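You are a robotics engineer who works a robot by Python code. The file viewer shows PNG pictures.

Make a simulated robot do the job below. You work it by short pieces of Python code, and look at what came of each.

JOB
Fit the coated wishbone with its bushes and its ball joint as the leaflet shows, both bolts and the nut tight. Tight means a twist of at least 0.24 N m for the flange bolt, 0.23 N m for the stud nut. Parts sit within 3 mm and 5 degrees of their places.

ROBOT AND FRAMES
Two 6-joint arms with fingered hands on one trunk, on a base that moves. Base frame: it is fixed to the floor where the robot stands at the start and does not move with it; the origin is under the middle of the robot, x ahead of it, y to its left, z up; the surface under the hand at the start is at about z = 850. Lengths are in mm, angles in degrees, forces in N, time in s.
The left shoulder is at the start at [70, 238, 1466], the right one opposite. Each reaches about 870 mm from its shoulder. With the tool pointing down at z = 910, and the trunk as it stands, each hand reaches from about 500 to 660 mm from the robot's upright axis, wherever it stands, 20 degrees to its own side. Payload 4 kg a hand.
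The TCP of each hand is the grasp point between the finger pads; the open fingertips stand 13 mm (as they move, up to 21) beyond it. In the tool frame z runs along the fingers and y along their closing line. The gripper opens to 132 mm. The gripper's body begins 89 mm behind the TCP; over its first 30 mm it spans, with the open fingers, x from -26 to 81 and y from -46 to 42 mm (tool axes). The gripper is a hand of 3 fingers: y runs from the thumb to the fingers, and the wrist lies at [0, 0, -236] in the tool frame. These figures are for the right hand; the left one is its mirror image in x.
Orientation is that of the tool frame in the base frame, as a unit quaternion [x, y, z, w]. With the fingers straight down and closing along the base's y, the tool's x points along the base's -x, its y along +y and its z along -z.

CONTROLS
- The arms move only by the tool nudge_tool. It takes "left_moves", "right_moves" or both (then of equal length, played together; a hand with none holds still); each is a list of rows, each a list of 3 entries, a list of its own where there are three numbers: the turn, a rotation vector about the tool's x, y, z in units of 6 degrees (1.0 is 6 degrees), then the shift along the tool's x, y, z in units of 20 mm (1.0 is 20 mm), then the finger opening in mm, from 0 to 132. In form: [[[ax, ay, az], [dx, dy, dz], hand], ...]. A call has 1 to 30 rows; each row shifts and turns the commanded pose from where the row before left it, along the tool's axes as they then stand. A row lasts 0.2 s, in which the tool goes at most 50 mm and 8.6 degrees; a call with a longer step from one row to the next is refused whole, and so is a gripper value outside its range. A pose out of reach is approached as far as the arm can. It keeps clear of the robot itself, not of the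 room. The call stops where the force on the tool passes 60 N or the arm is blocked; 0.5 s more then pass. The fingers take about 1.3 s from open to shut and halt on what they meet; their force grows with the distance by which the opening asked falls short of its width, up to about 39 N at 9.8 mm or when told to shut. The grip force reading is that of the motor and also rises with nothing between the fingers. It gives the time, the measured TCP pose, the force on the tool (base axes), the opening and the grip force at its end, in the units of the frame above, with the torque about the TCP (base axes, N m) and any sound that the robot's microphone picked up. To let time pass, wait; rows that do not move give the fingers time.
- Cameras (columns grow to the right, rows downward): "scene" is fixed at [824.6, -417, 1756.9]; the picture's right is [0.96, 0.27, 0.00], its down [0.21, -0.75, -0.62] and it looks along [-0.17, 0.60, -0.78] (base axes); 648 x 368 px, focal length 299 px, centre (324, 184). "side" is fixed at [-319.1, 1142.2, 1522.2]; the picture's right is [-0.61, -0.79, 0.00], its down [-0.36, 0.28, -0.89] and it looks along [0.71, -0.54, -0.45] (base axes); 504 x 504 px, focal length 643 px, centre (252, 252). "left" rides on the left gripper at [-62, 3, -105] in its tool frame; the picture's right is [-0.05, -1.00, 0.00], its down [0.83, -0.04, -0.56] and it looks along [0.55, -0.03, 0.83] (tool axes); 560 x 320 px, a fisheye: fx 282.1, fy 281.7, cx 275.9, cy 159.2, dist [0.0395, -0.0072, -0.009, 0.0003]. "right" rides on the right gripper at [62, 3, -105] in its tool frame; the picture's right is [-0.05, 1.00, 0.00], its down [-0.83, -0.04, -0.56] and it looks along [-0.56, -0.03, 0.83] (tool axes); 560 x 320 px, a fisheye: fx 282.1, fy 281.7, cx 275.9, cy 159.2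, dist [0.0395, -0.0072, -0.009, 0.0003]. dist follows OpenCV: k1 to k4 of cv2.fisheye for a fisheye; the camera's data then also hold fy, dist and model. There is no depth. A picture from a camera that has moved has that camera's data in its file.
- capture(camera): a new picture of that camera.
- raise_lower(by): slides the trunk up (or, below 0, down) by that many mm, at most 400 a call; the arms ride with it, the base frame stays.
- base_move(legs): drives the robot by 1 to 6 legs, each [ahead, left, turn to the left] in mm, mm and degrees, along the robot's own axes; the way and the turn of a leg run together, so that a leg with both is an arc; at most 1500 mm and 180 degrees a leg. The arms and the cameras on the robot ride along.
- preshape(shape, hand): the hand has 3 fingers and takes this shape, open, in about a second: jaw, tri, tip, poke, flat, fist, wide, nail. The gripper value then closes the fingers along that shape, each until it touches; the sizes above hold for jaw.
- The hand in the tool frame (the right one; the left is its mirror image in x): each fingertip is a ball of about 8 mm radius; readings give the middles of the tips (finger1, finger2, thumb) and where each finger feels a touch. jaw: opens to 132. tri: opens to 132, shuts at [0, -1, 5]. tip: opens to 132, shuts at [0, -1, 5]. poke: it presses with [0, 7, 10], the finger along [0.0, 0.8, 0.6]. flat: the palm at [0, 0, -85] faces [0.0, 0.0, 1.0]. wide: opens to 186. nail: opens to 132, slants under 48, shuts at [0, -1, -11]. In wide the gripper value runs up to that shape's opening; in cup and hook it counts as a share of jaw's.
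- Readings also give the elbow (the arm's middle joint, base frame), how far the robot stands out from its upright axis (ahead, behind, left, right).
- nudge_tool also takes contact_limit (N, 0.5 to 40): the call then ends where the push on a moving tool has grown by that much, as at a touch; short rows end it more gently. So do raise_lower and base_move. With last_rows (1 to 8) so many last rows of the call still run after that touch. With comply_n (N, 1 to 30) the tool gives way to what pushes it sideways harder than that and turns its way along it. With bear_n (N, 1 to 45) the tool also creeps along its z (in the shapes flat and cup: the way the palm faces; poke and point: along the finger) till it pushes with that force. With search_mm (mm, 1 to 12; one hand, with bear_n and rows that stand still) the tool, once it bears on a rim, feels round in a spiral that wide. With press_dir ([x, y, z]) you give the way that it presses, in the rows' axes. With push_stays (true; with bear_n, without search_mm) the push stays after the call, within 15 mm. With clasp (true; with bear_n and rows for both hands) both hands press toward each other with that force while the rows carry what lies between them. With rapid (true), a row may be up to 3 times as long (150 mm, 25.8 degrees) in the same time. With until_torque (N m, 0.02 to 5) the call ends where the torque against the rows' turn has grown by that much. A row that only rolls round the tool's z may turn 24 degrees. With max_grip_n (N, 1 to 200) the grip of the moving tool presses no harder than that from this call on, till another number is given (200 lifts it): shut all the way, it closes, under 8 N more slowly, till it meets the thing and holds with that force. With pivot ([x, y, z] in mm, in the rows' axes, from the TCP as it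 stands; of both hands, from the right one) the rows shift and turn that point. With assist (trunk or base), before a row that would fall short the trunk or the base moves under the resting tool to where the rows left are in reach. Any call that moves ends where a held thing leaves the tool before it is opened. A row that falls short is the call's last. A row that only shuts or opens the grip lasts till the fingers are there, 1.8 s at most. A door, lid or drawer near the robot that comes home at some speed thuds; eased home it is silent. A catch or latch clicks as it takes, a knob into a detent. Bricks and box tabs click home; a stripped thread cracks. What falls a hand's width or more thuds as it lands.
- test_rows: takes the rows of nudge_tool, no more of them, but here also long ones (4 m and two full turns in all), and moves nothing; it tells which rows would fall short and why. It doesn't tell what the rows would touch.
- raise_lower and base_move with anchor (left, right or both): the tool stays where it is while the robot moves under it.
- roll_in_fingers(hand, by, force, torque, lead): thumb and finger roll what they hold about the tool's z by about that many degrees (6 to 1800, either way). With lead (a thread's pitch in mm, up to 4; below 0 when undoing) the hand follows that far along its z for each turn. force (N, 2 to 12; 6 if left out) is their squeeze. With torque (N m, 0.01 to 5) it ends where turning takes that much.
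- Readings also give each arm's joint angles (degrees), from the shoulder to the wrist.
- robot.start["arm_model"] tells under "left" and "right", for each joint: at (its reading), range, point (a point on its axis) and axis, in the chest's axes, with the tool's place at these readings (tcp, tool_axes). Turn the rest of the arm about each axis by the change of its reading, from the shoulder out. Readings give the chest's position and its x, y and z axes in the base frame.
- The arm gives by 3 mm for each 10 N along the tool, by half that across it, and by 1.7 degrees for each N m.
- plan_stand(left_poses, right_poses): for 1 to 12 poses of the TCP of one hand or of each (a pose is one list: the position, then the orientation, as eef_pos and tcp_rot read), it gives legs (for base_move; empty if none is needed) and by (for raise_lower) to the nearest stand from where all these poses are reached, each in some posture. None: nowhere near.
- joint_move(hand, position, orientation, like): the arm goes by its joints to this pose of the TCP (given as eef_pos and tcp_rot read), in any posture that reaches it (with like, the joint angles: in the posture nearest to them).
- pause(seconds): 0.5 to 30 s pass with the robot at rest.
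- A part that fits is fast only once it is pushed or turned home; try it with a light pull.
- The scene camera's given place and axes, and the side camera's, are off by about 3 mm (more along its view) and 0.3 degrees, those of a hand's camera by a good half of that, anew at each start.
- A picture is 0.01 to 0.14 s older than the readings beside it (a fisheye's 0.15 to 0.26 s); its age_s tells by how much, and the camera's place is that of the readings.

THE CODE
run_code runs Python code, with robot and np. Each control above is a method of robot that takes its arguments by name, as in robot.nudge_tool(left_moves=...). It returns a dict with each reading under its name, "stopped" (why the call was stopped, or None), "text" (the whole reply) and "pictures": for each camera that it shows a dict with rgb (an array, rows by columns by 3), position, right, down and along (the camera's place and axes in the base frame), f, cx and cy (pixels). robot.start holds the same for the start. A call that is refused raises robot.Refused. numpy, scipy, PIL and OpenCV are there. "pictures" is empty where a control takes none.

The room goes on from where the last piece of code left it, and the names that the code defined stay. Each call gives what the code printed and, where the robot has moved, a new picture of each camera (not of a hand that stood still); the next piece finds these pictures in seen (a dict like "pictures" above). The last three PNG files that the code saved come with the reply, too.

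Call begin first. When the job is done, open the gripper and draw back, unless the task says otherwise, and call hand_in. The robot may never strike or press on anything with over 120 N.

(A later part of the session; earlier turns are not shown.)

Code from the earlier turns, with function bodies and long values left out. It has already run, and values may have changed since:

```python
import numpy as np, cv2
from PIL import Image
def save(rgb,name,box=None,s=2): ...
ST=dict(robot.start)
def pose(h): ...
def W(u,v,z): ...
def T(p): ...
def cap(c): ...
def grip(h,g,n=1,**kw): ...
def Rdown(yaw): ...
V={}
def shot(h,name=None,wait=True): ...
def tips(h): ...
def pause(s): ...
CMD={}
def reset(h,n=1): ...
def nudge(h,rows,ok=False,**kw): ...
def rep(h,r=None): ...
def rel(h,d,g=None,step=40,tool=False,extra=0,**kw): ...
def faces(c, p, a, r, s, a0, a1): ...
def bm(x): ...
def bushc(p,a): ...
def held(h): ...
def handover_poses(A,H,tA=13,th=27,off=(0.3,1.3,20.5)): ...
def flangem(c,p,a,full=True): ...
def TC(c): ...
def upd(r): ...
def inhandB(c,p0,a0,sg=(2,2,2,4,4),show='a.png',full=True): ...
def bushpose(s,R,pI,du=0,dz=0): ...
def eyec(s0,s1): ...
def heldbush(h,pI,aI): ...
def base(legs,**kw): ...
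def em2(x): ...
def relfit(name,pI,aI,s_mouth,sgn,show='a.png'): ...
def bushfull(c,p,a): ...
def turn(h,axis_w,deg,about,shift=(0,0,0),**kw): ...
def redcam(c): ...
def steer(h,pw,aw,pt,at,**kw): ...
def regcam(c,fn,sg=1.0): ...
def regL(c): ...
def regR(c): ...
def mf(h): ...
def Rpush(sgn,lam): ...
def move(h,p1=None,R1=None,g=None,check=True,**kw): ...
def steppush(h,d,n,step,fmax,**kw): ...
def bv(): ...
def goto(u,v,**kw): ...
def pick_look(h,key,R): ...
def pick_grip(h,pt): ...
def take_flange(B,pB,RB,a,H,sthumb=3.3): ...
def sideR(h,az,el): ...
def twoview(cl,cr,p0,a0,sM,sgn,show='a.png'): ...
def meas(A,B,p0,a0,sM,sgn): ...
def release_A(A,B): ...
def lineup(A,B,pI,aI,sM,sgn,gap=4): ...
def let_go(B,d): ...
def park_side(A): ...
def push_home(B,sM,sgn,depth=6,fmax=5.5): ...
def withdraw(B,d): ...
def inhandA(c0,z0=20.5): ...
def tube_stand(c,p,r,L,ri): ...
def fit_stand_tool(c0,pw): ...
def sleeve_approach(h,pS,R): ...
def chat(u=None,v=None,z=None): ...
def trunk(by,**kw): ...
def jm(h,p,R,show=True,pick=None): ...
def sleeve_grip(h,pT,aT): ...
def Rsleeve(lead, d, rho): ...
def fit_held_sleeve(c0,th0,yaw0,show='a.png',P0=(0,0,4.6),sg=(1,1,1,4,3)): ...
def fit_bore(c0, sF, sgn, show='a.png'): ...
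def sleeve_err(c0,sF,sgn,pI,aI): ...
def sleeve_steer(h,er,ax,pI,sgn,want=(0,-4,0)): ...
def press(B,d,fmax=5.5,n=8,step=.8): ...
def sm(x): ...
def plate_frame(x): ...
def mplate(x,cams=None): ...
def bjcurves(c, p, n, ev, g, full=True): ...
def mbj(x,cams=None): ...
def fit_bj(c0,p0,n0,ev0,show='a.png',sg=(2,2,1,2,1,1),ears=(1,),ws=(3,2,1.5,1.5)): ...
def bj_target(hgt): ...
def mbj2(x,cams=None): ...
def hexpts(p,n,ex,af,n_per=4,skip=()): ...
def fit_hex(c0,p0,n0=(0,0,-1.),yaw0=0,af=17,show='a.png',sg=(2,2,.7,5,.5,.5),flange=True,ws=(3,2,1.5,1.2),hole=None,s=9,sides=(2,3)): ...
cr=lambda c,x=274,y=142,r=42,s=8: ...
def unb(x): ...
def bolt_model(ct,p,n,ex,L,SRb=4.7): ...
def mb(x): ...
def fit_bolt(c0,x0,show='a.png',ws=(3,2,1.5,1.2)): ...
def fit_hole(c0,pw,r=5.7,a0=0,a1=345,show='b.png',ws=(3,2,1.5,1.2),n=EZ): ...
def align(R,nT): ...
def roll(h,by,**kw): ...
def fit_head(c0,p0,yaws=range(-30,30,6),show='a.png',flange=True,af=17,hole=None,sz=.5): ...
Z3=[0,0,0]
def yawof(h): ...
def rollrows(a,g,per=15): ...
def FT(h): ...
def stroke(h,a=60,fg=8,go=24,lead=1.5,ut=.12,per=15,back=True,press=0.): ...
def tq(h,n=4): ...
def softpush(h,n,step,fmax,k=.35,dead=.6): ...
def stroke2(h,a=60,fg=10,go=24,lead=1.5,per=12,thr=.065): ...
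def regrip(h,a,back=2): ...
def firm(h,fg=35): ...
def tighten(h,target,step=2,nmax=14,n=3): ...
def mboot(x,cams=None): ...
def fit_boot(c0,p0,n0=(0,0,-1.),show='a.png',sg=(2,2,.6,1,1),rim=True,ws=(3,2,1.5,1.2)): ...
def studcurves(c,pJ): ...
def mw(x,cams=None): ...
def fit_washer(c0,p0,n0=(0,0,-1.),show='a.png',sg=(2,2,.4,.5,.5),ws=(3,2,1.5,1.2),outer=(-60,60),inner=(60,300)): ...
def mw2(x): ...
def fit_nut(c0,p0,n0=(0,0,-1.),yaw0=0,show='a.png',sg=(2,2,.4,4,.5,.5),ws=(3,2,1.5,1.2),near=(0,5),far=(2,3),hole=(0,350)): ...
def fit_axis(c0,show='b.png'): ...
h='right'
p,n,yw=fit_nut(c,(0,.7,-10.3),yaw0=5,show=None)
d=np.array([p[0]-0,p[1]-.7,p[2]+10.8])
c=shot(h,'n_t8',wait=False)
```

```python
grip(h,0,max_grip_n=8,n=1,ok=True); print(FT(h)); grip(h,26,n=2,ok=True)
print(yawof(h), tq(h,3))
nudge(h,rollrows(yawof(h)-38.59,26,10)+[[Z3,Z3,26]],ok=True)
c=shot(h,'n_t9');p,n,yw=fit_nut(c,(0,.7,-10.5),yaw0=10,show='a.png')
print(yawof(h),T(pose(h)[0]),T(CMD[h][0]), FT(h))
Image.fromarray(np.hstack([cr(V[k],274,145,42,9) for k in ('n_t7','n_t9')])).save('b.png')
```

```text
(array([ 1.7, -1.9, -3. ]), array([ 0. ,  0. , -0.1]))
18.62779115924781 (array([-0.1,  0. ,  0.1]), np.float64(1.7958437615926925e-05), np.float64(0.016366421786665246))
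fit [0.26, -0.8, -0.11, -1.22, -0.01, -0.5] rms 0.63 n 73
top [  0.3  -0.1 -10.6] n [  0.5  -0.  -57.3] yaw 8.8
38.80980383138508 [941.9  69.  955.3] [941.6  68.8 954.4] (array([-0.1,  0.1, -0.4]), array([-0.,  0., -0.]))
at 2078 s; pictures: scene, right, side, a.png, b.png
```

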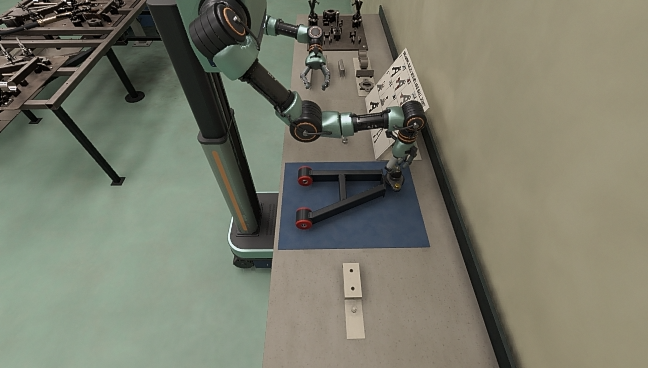

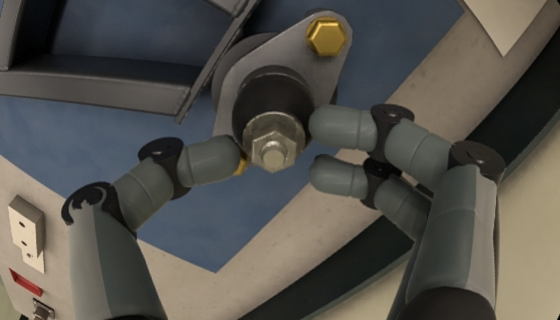

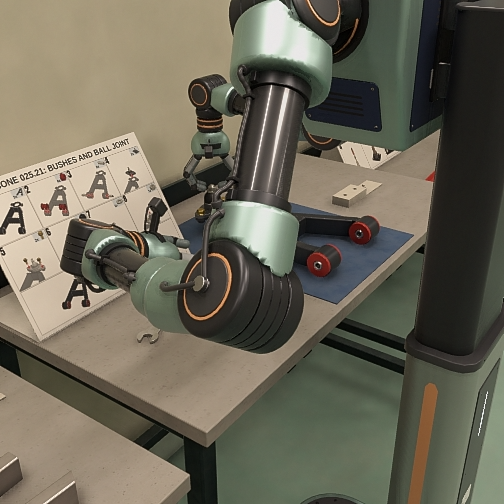

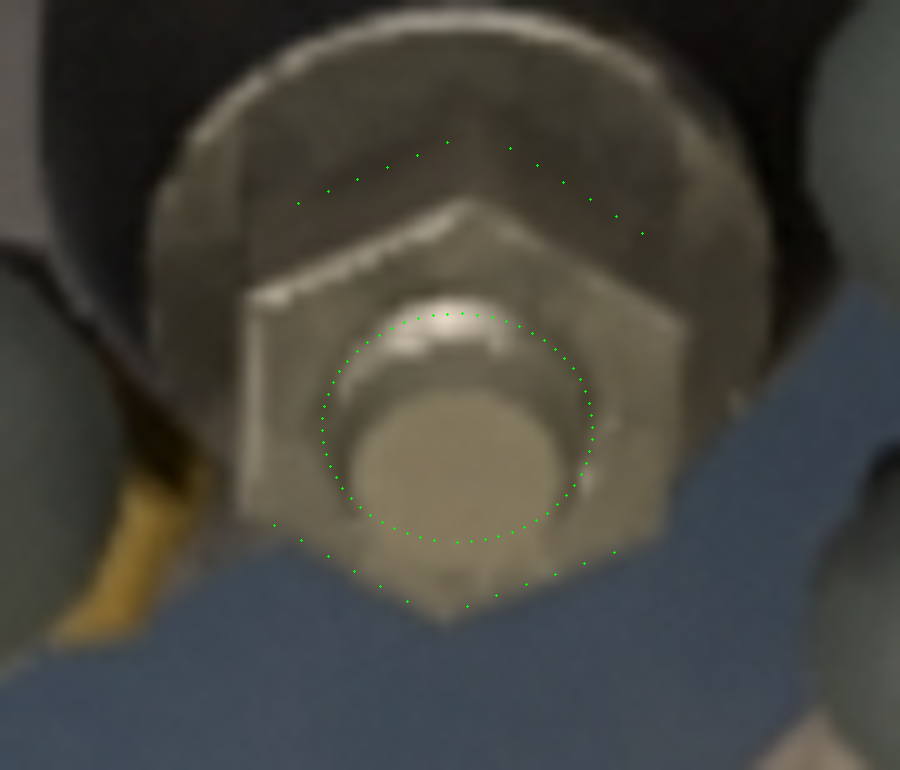

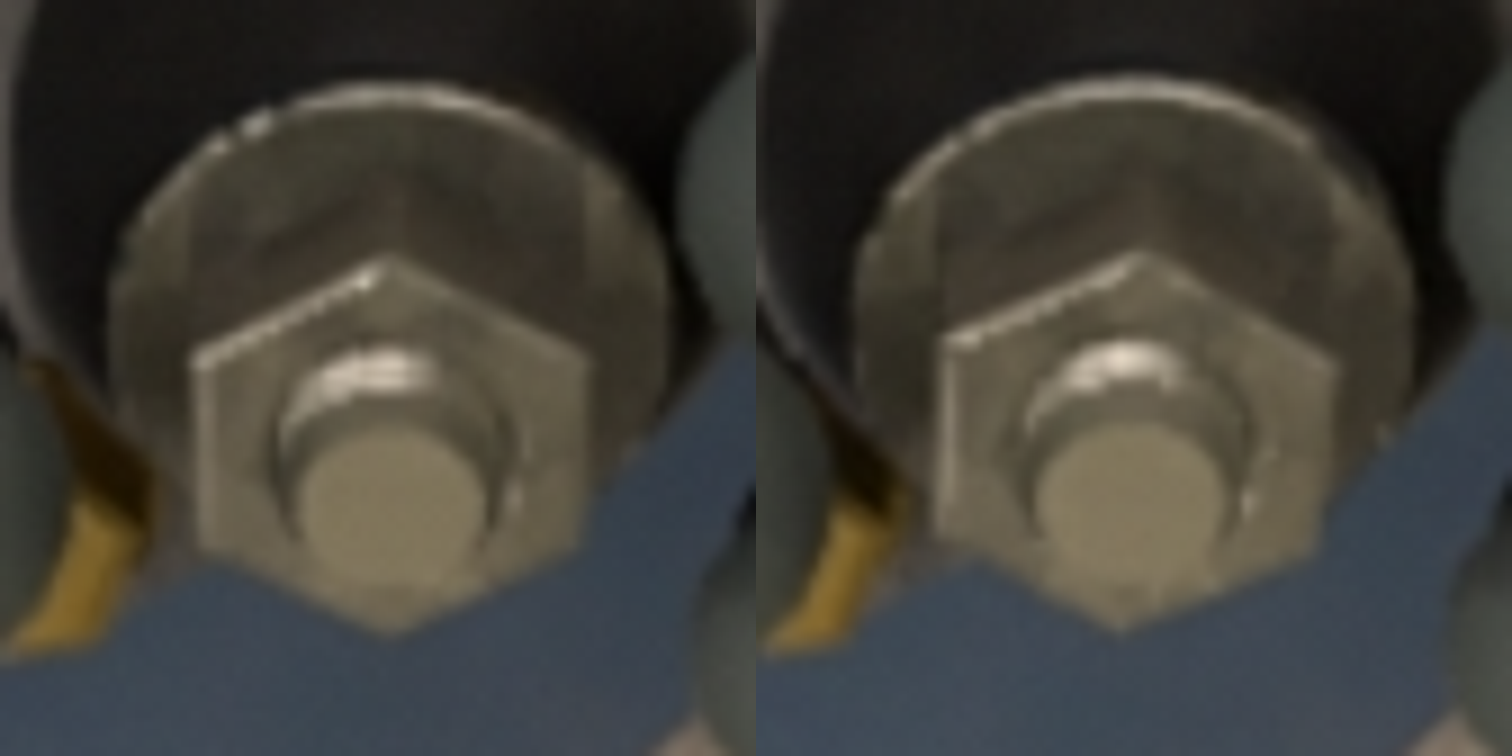

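```python
grip(h,44,n=2,ok=True)
rel(h,[0,0,38],step=10)
print(T(pose(h)[0]),yawof(h),FT(h))
c=shot(h,'fin1');save(c['rgb'],'a.png',box=(170,20,400,260),s=4)
```

```text
right t=2080.3 T [942.5  67.4 993. ] F [1.2 0.2 1.1] Tq [0.01, -0.0, -0.01] gap 42.5 gf 0.1
[942.5  67.4 993. ] 38.70029701924769 (array([-0.6,  1. , -1.1]), array([-0.,  0.,  0.]))
at 2081 s; pictures: scene, right, side, a.png
```

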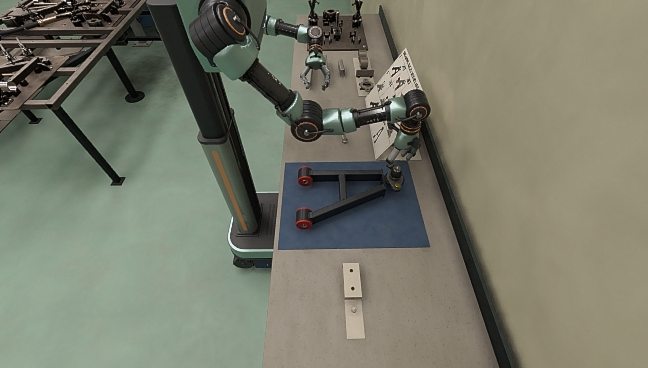

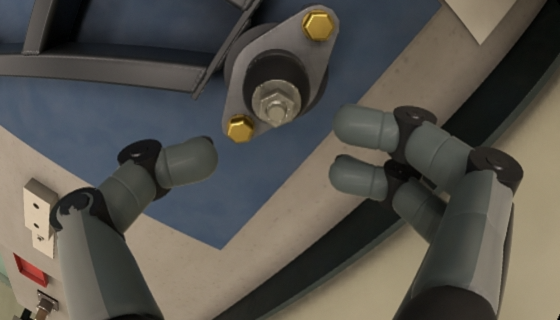

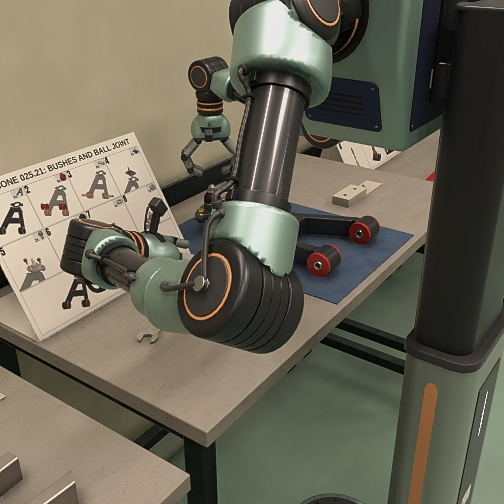

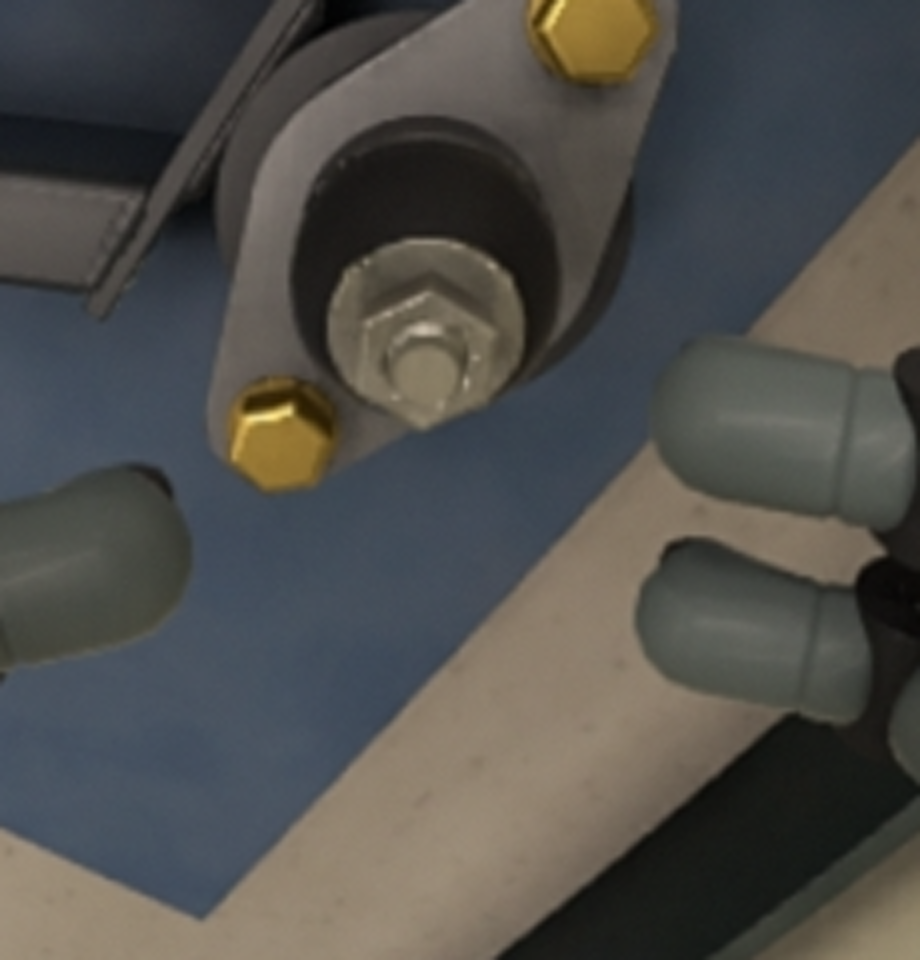

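```python
goto(200,310)
print(ST['robot x, y, heading'], T(pose('right')[0]), T(pose('left')[0]))
reset('right') if 'reset' in globals() else None
ks=[k for k in V if abs(T(V[k]['tp'])[0]-615)<25 and T(V[k]['tp'])[2]>930]
for k in ks[-14:]:
    print(k,V[k]['hand'],T(V[k]['tp']).round(0),V[k]['tR'][:,2].round(2),np.degrees(np.arctan2(V[k]['tR'][1,1],V[k]['tR'][0,1])).round(0)-17)
```

```text
base [199.7 307.1] 17.0 chest z 1431.5
[102.1, 351.8, 17.0] [777.7  65.3 991.9] [ 485.2  466.3 1034.1]
l2 left [618. 471. 986.] [-0.  0. -1.] 0.0
l4 left [600. 489. 985.] [-0.  0. -1.] -160.0
e2 right [ 607. -149.  934.] [-0.3  0.9 -0.4] 0.0
e3 right [607. -50. 963.] [-0.3  0.9 -0.4] 0.0
e4 right [609.  31. 942.] [-0.3  0.9 -0.4] 0.0
h1 left [605.  35. 969.] [ 0.3 -0.9 -0.2] 0.0
h2 right [604.  -1. 975.] [-0.3  0.9 -0.2] 0.0
h3 right [606.   4. 976.] [-0.3  0.9 -0.2] 0.0
h4 right [606.   4. 976.] [-0.3  0.9 -0.2] 0.0
h5 right [606.   4. 976.] [-0.3  0.9 -0.2] 0.0
h6 right [605.   5. 975.] [-0.3  0.9 -0.2] 0.0
i1l left [607. 171. 934.] [ 0.3 -0.9 -0.3] 0.0
sl_in1 right [609.   3. 944.] [ 0.  0. -1.] 90.0
sl_in2 right [616.  22. 945.] [-0.  0. -1.] 90.0
at 2083 s; pictures: scene, right, left, side
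```

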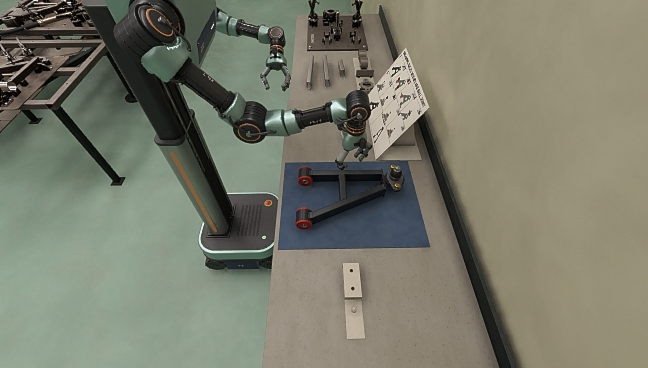

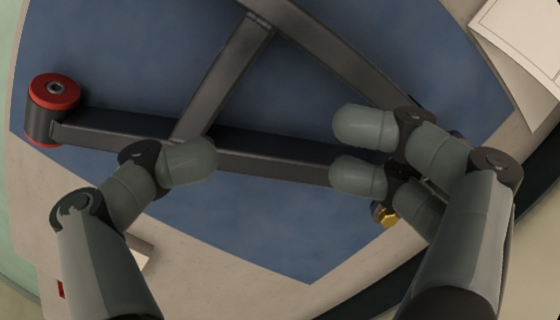

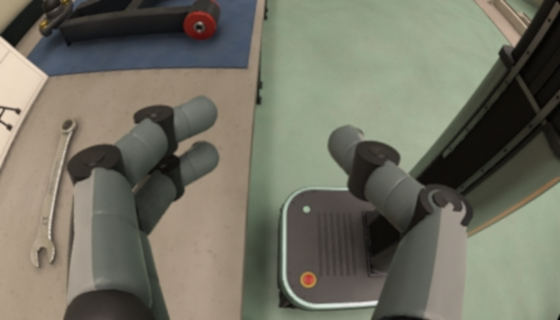

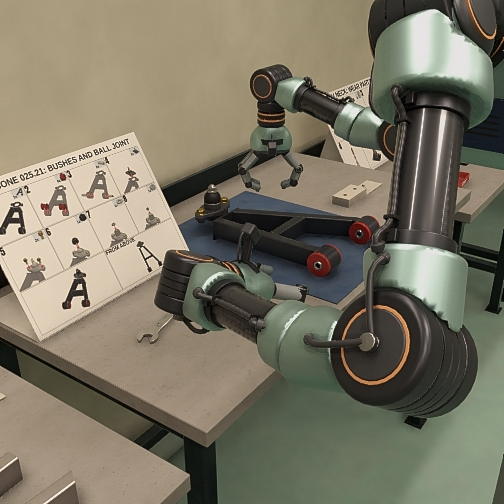

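```python
h='right';reset(h)
move(h,W(690,40,990),Rdown(65),g=60,step=25)
move(h,W(616,22,985),Rdown(90),step=25)
move(h,W(616,22,945),Rdown(90),step=12)
c=shot(h,'fin2')
Image.fromarray(np.vstack([cv2.resize(V[k]['rgb'],None,fx=2.2,fy=2.2,interpolation=cv2.INTER_CUBIC) for k in ('sl_in2','fin2')])).save('a.png')
```

```text
right t=2084.2 T [688.5  40.4 990.9] err [-1.5  0.4  0.9] ang 0.2 F [-0.5 -0.8 -0.7] gap 60.1 gf 0.1
right t=2085.5 T [616.4  21.4 984.7] err [ 0.4 -0.6 -0.3] ang 0.3 F [0.1 0.9 0.5] gap 60.1 gf 0.0
right t=2086.8 T [616.6  21.4 944. ] err [ 0.6 -0.6 -1. ] ang 0.2 F [ 0.2 -1.   0. ] gap 60.1 gf 0.1
at 2087 s; pictures: scene, right, side, a.png
```

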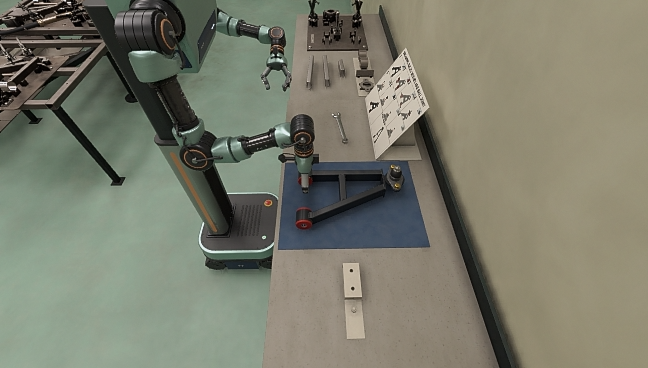

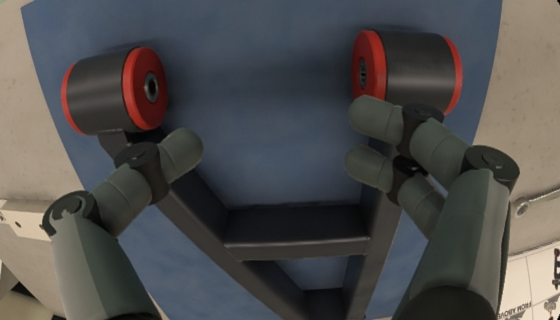

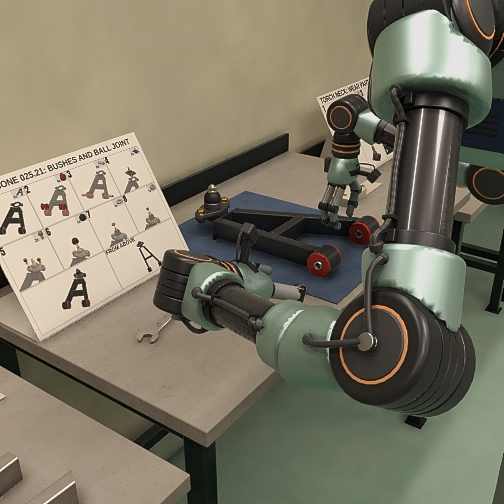

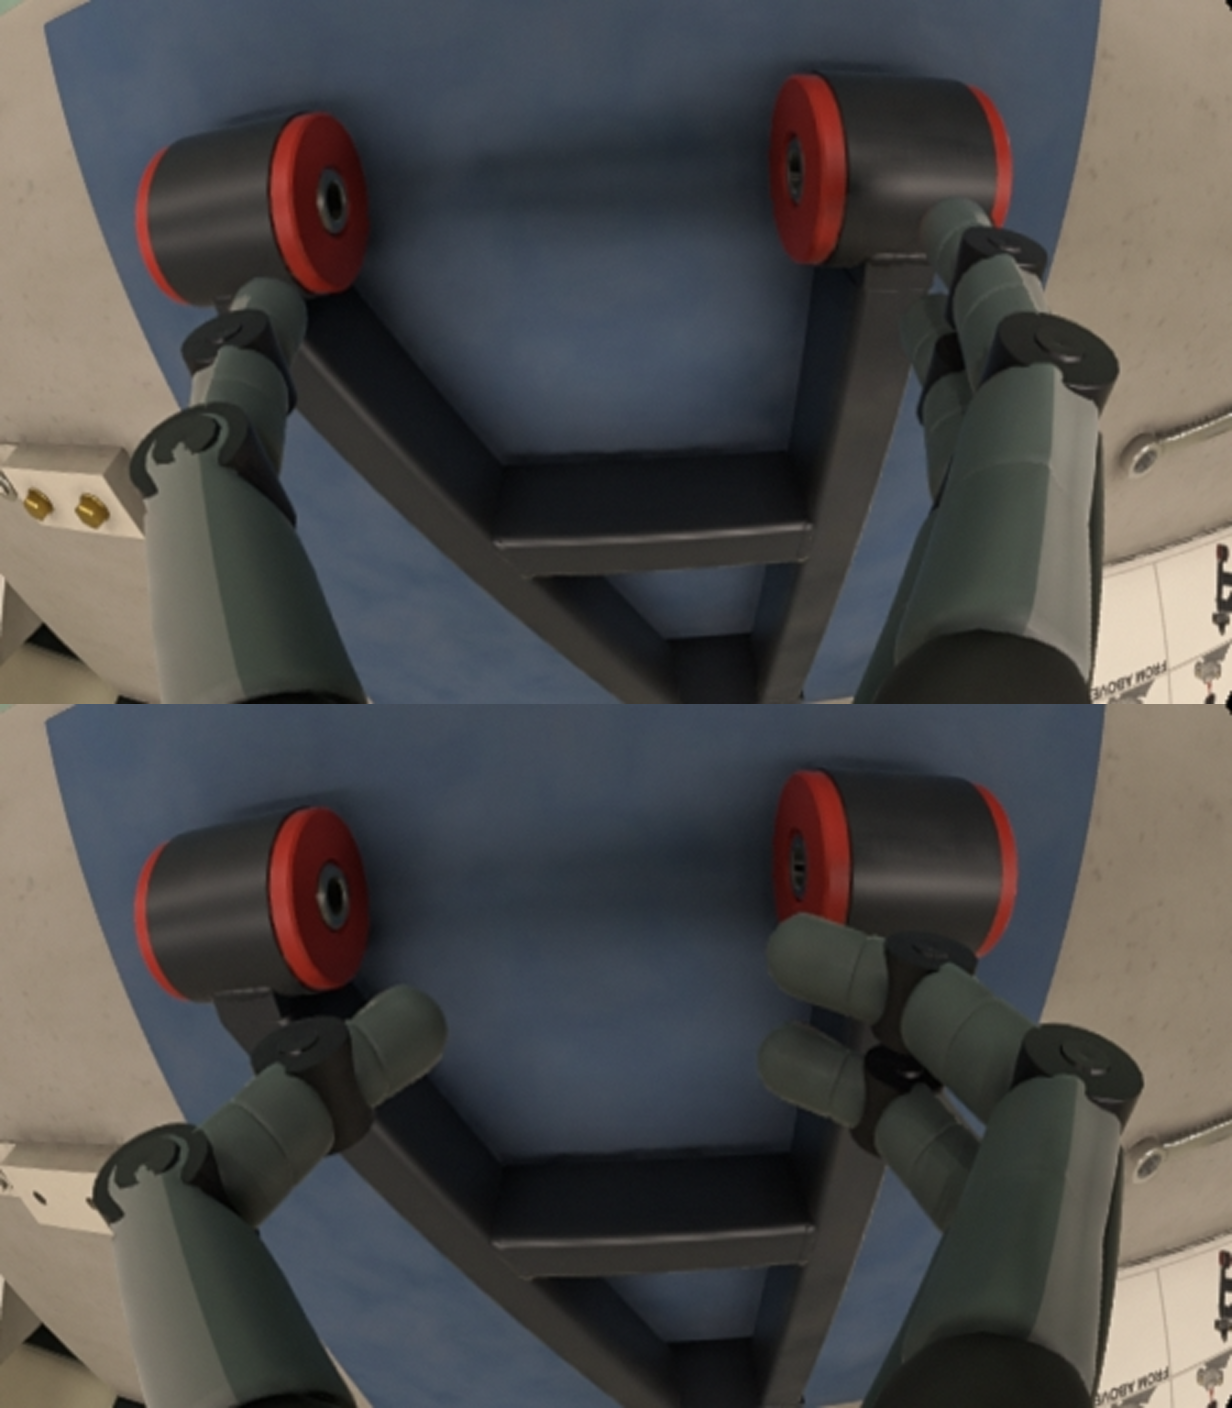

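```python
rows=[]
for k,dy in (('sl_in2',4),('fin2',0)):
    rows.append(np.hstack([cr(V[k],146,88+dy,36,9),cr(V[k],368,73+dy,36,9)]))
Image.fromarray(np.vstack(rows)).save('a.png')
s=cap('side');save(s['rgb'],'b.png',box=(180,170,400,300),s=6)
```

```text
at 2087 s; pictures: a.png, b.png
```

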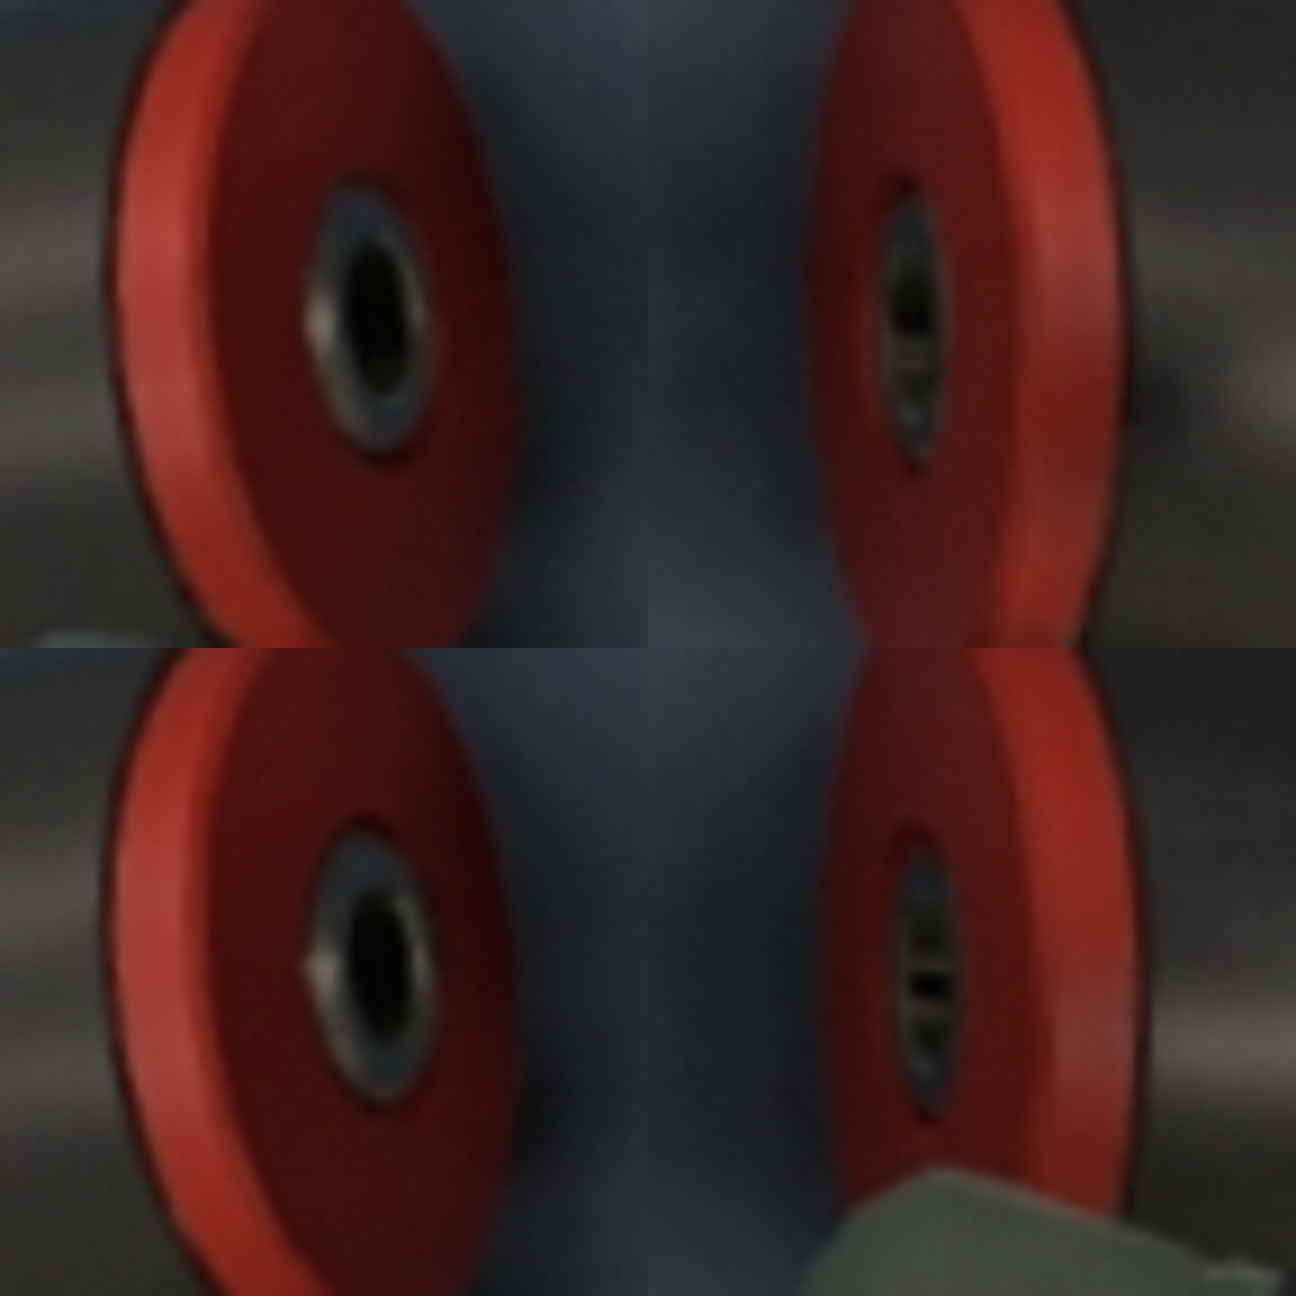

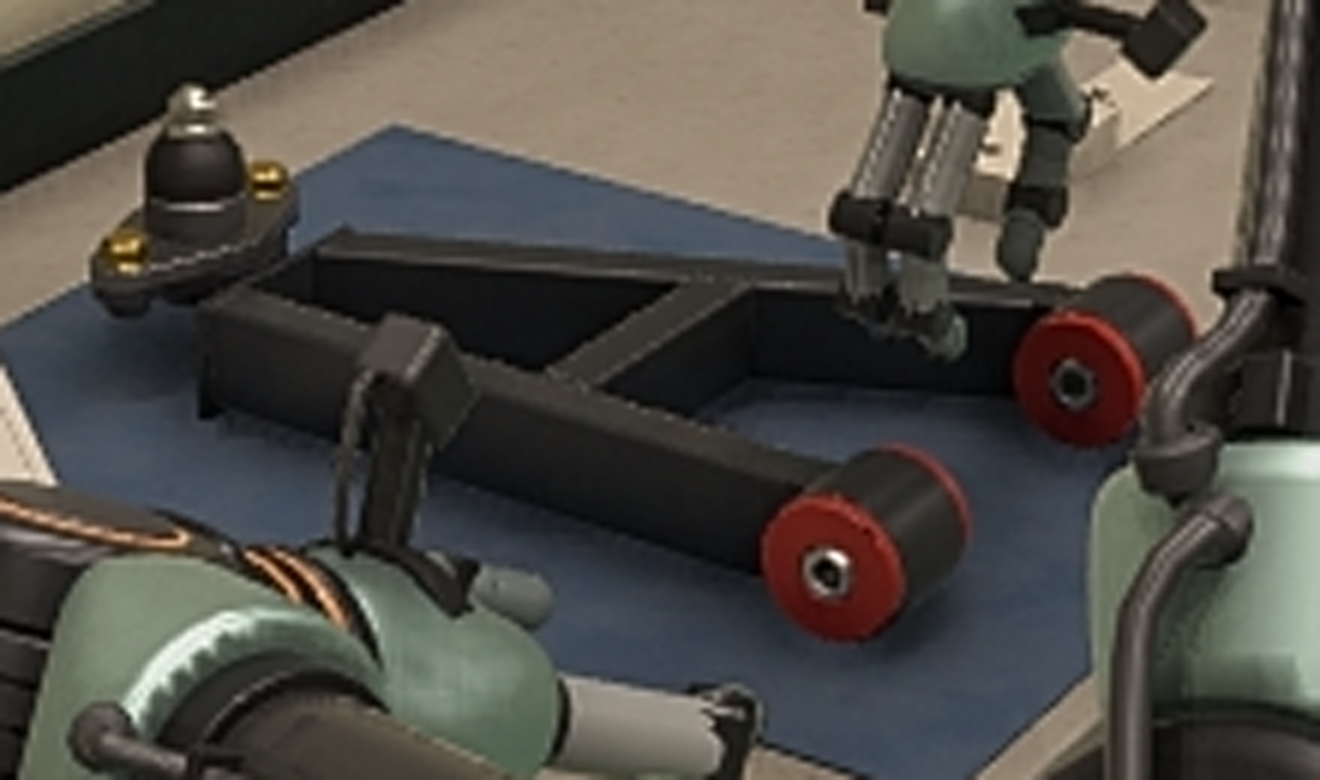

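```python
move(h,W(616,22,992),Rdown(90),step=15)
grip('right',100,n=3,ok=True); grip('left',100,n=3,ok=True)
goto(20,310)
pause(2)
print(T(pose('right')[0]),T(pose('left')[0]),ST['right_finger_gap'],ST['left_finger_gap'])
s=cap('scene');save(s['rgb'],'a.png',box=(260,100,460,350),s=5)
s=cap('side');save(s['rgb'],'b.png',box=(0,110,400,360),s=4)
```

```text
right t=2088.5 T [617.2  20.8 993. ] err [ 1.2 -1.2  1. ] ang 0.3 F [-0.1  0.4  0.4] gap 60.1 gf 0.0
base [ 21.7 307.4] 16.9 chest z 1430.5
[439.4  22.2 991.7] [ 309.3  468.1 1033.8] 95.8 97.4
at 2099 s; pictures: scene, right, left, side, a.png, b.png
```

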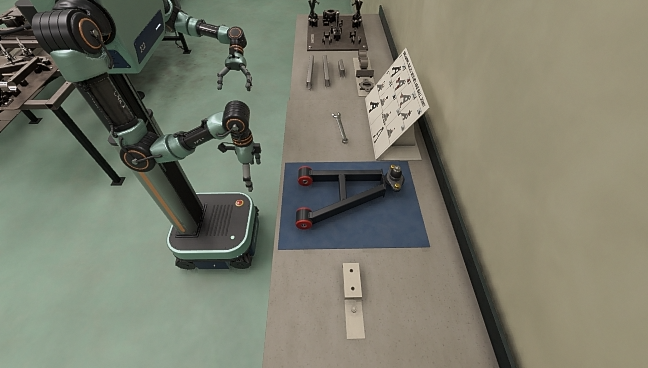

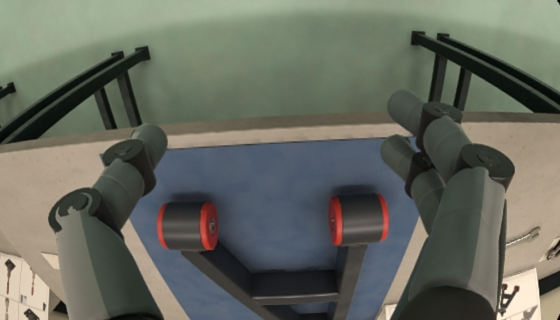

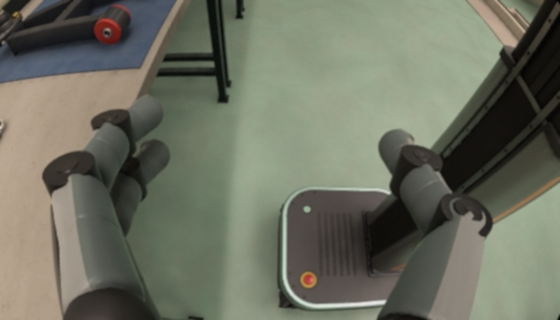

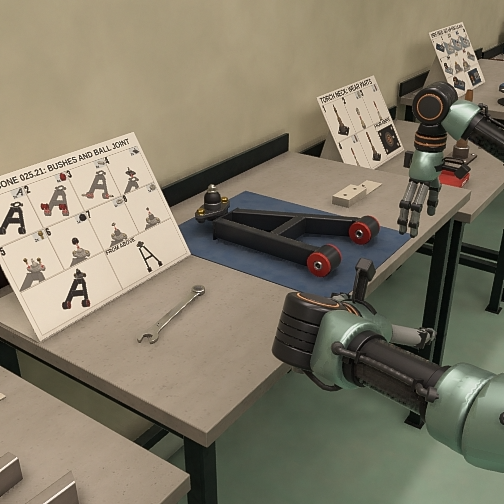

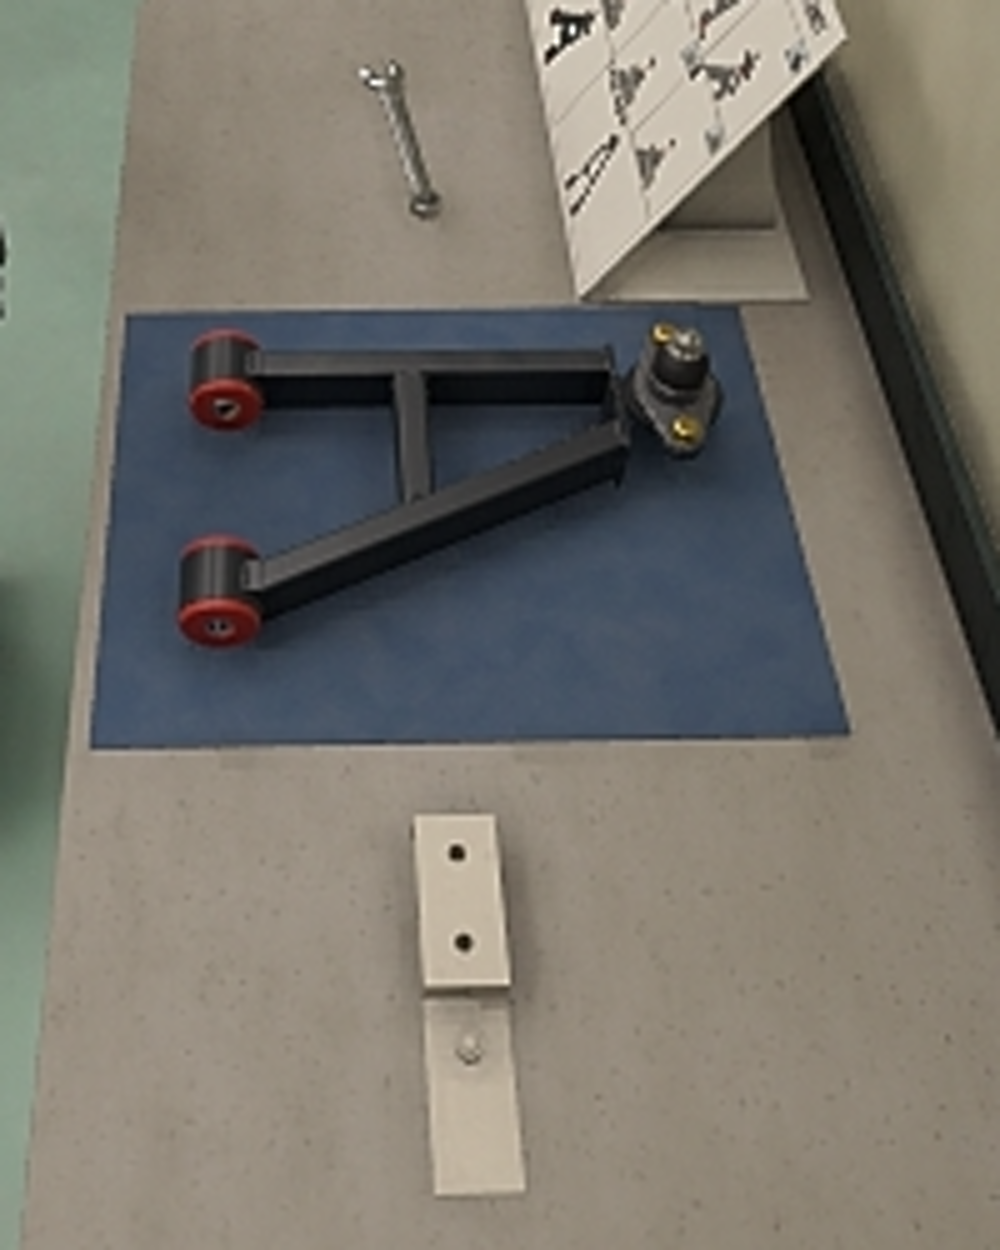

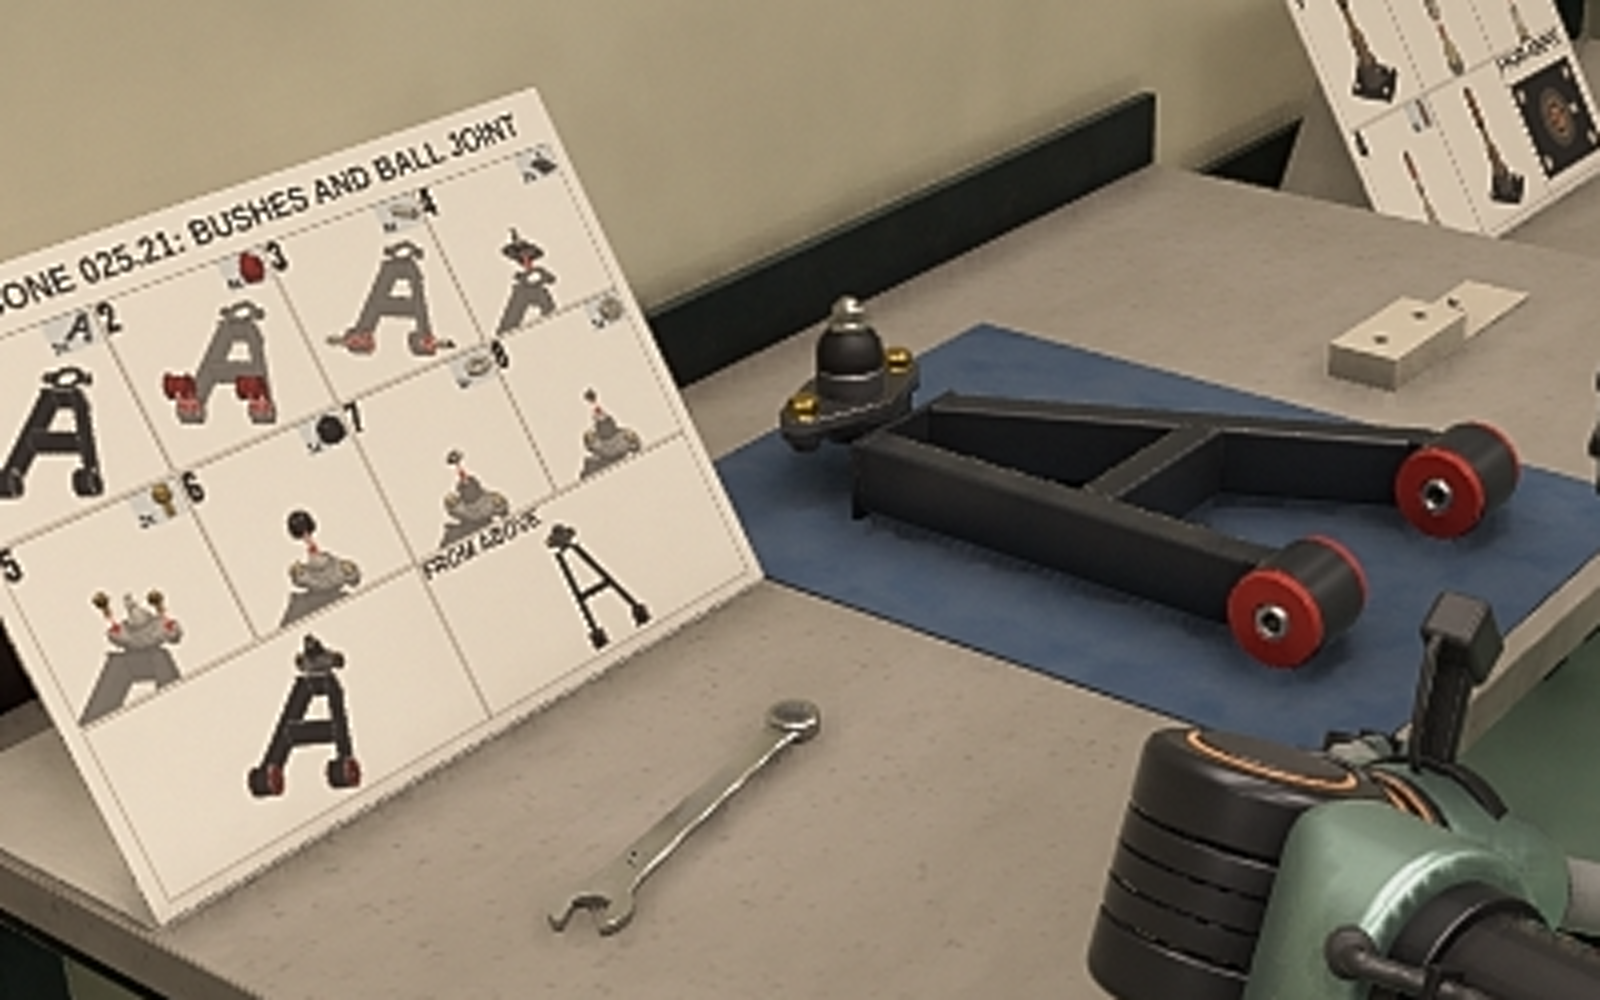

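Request:
hand_in()

```text
Handed in.
```

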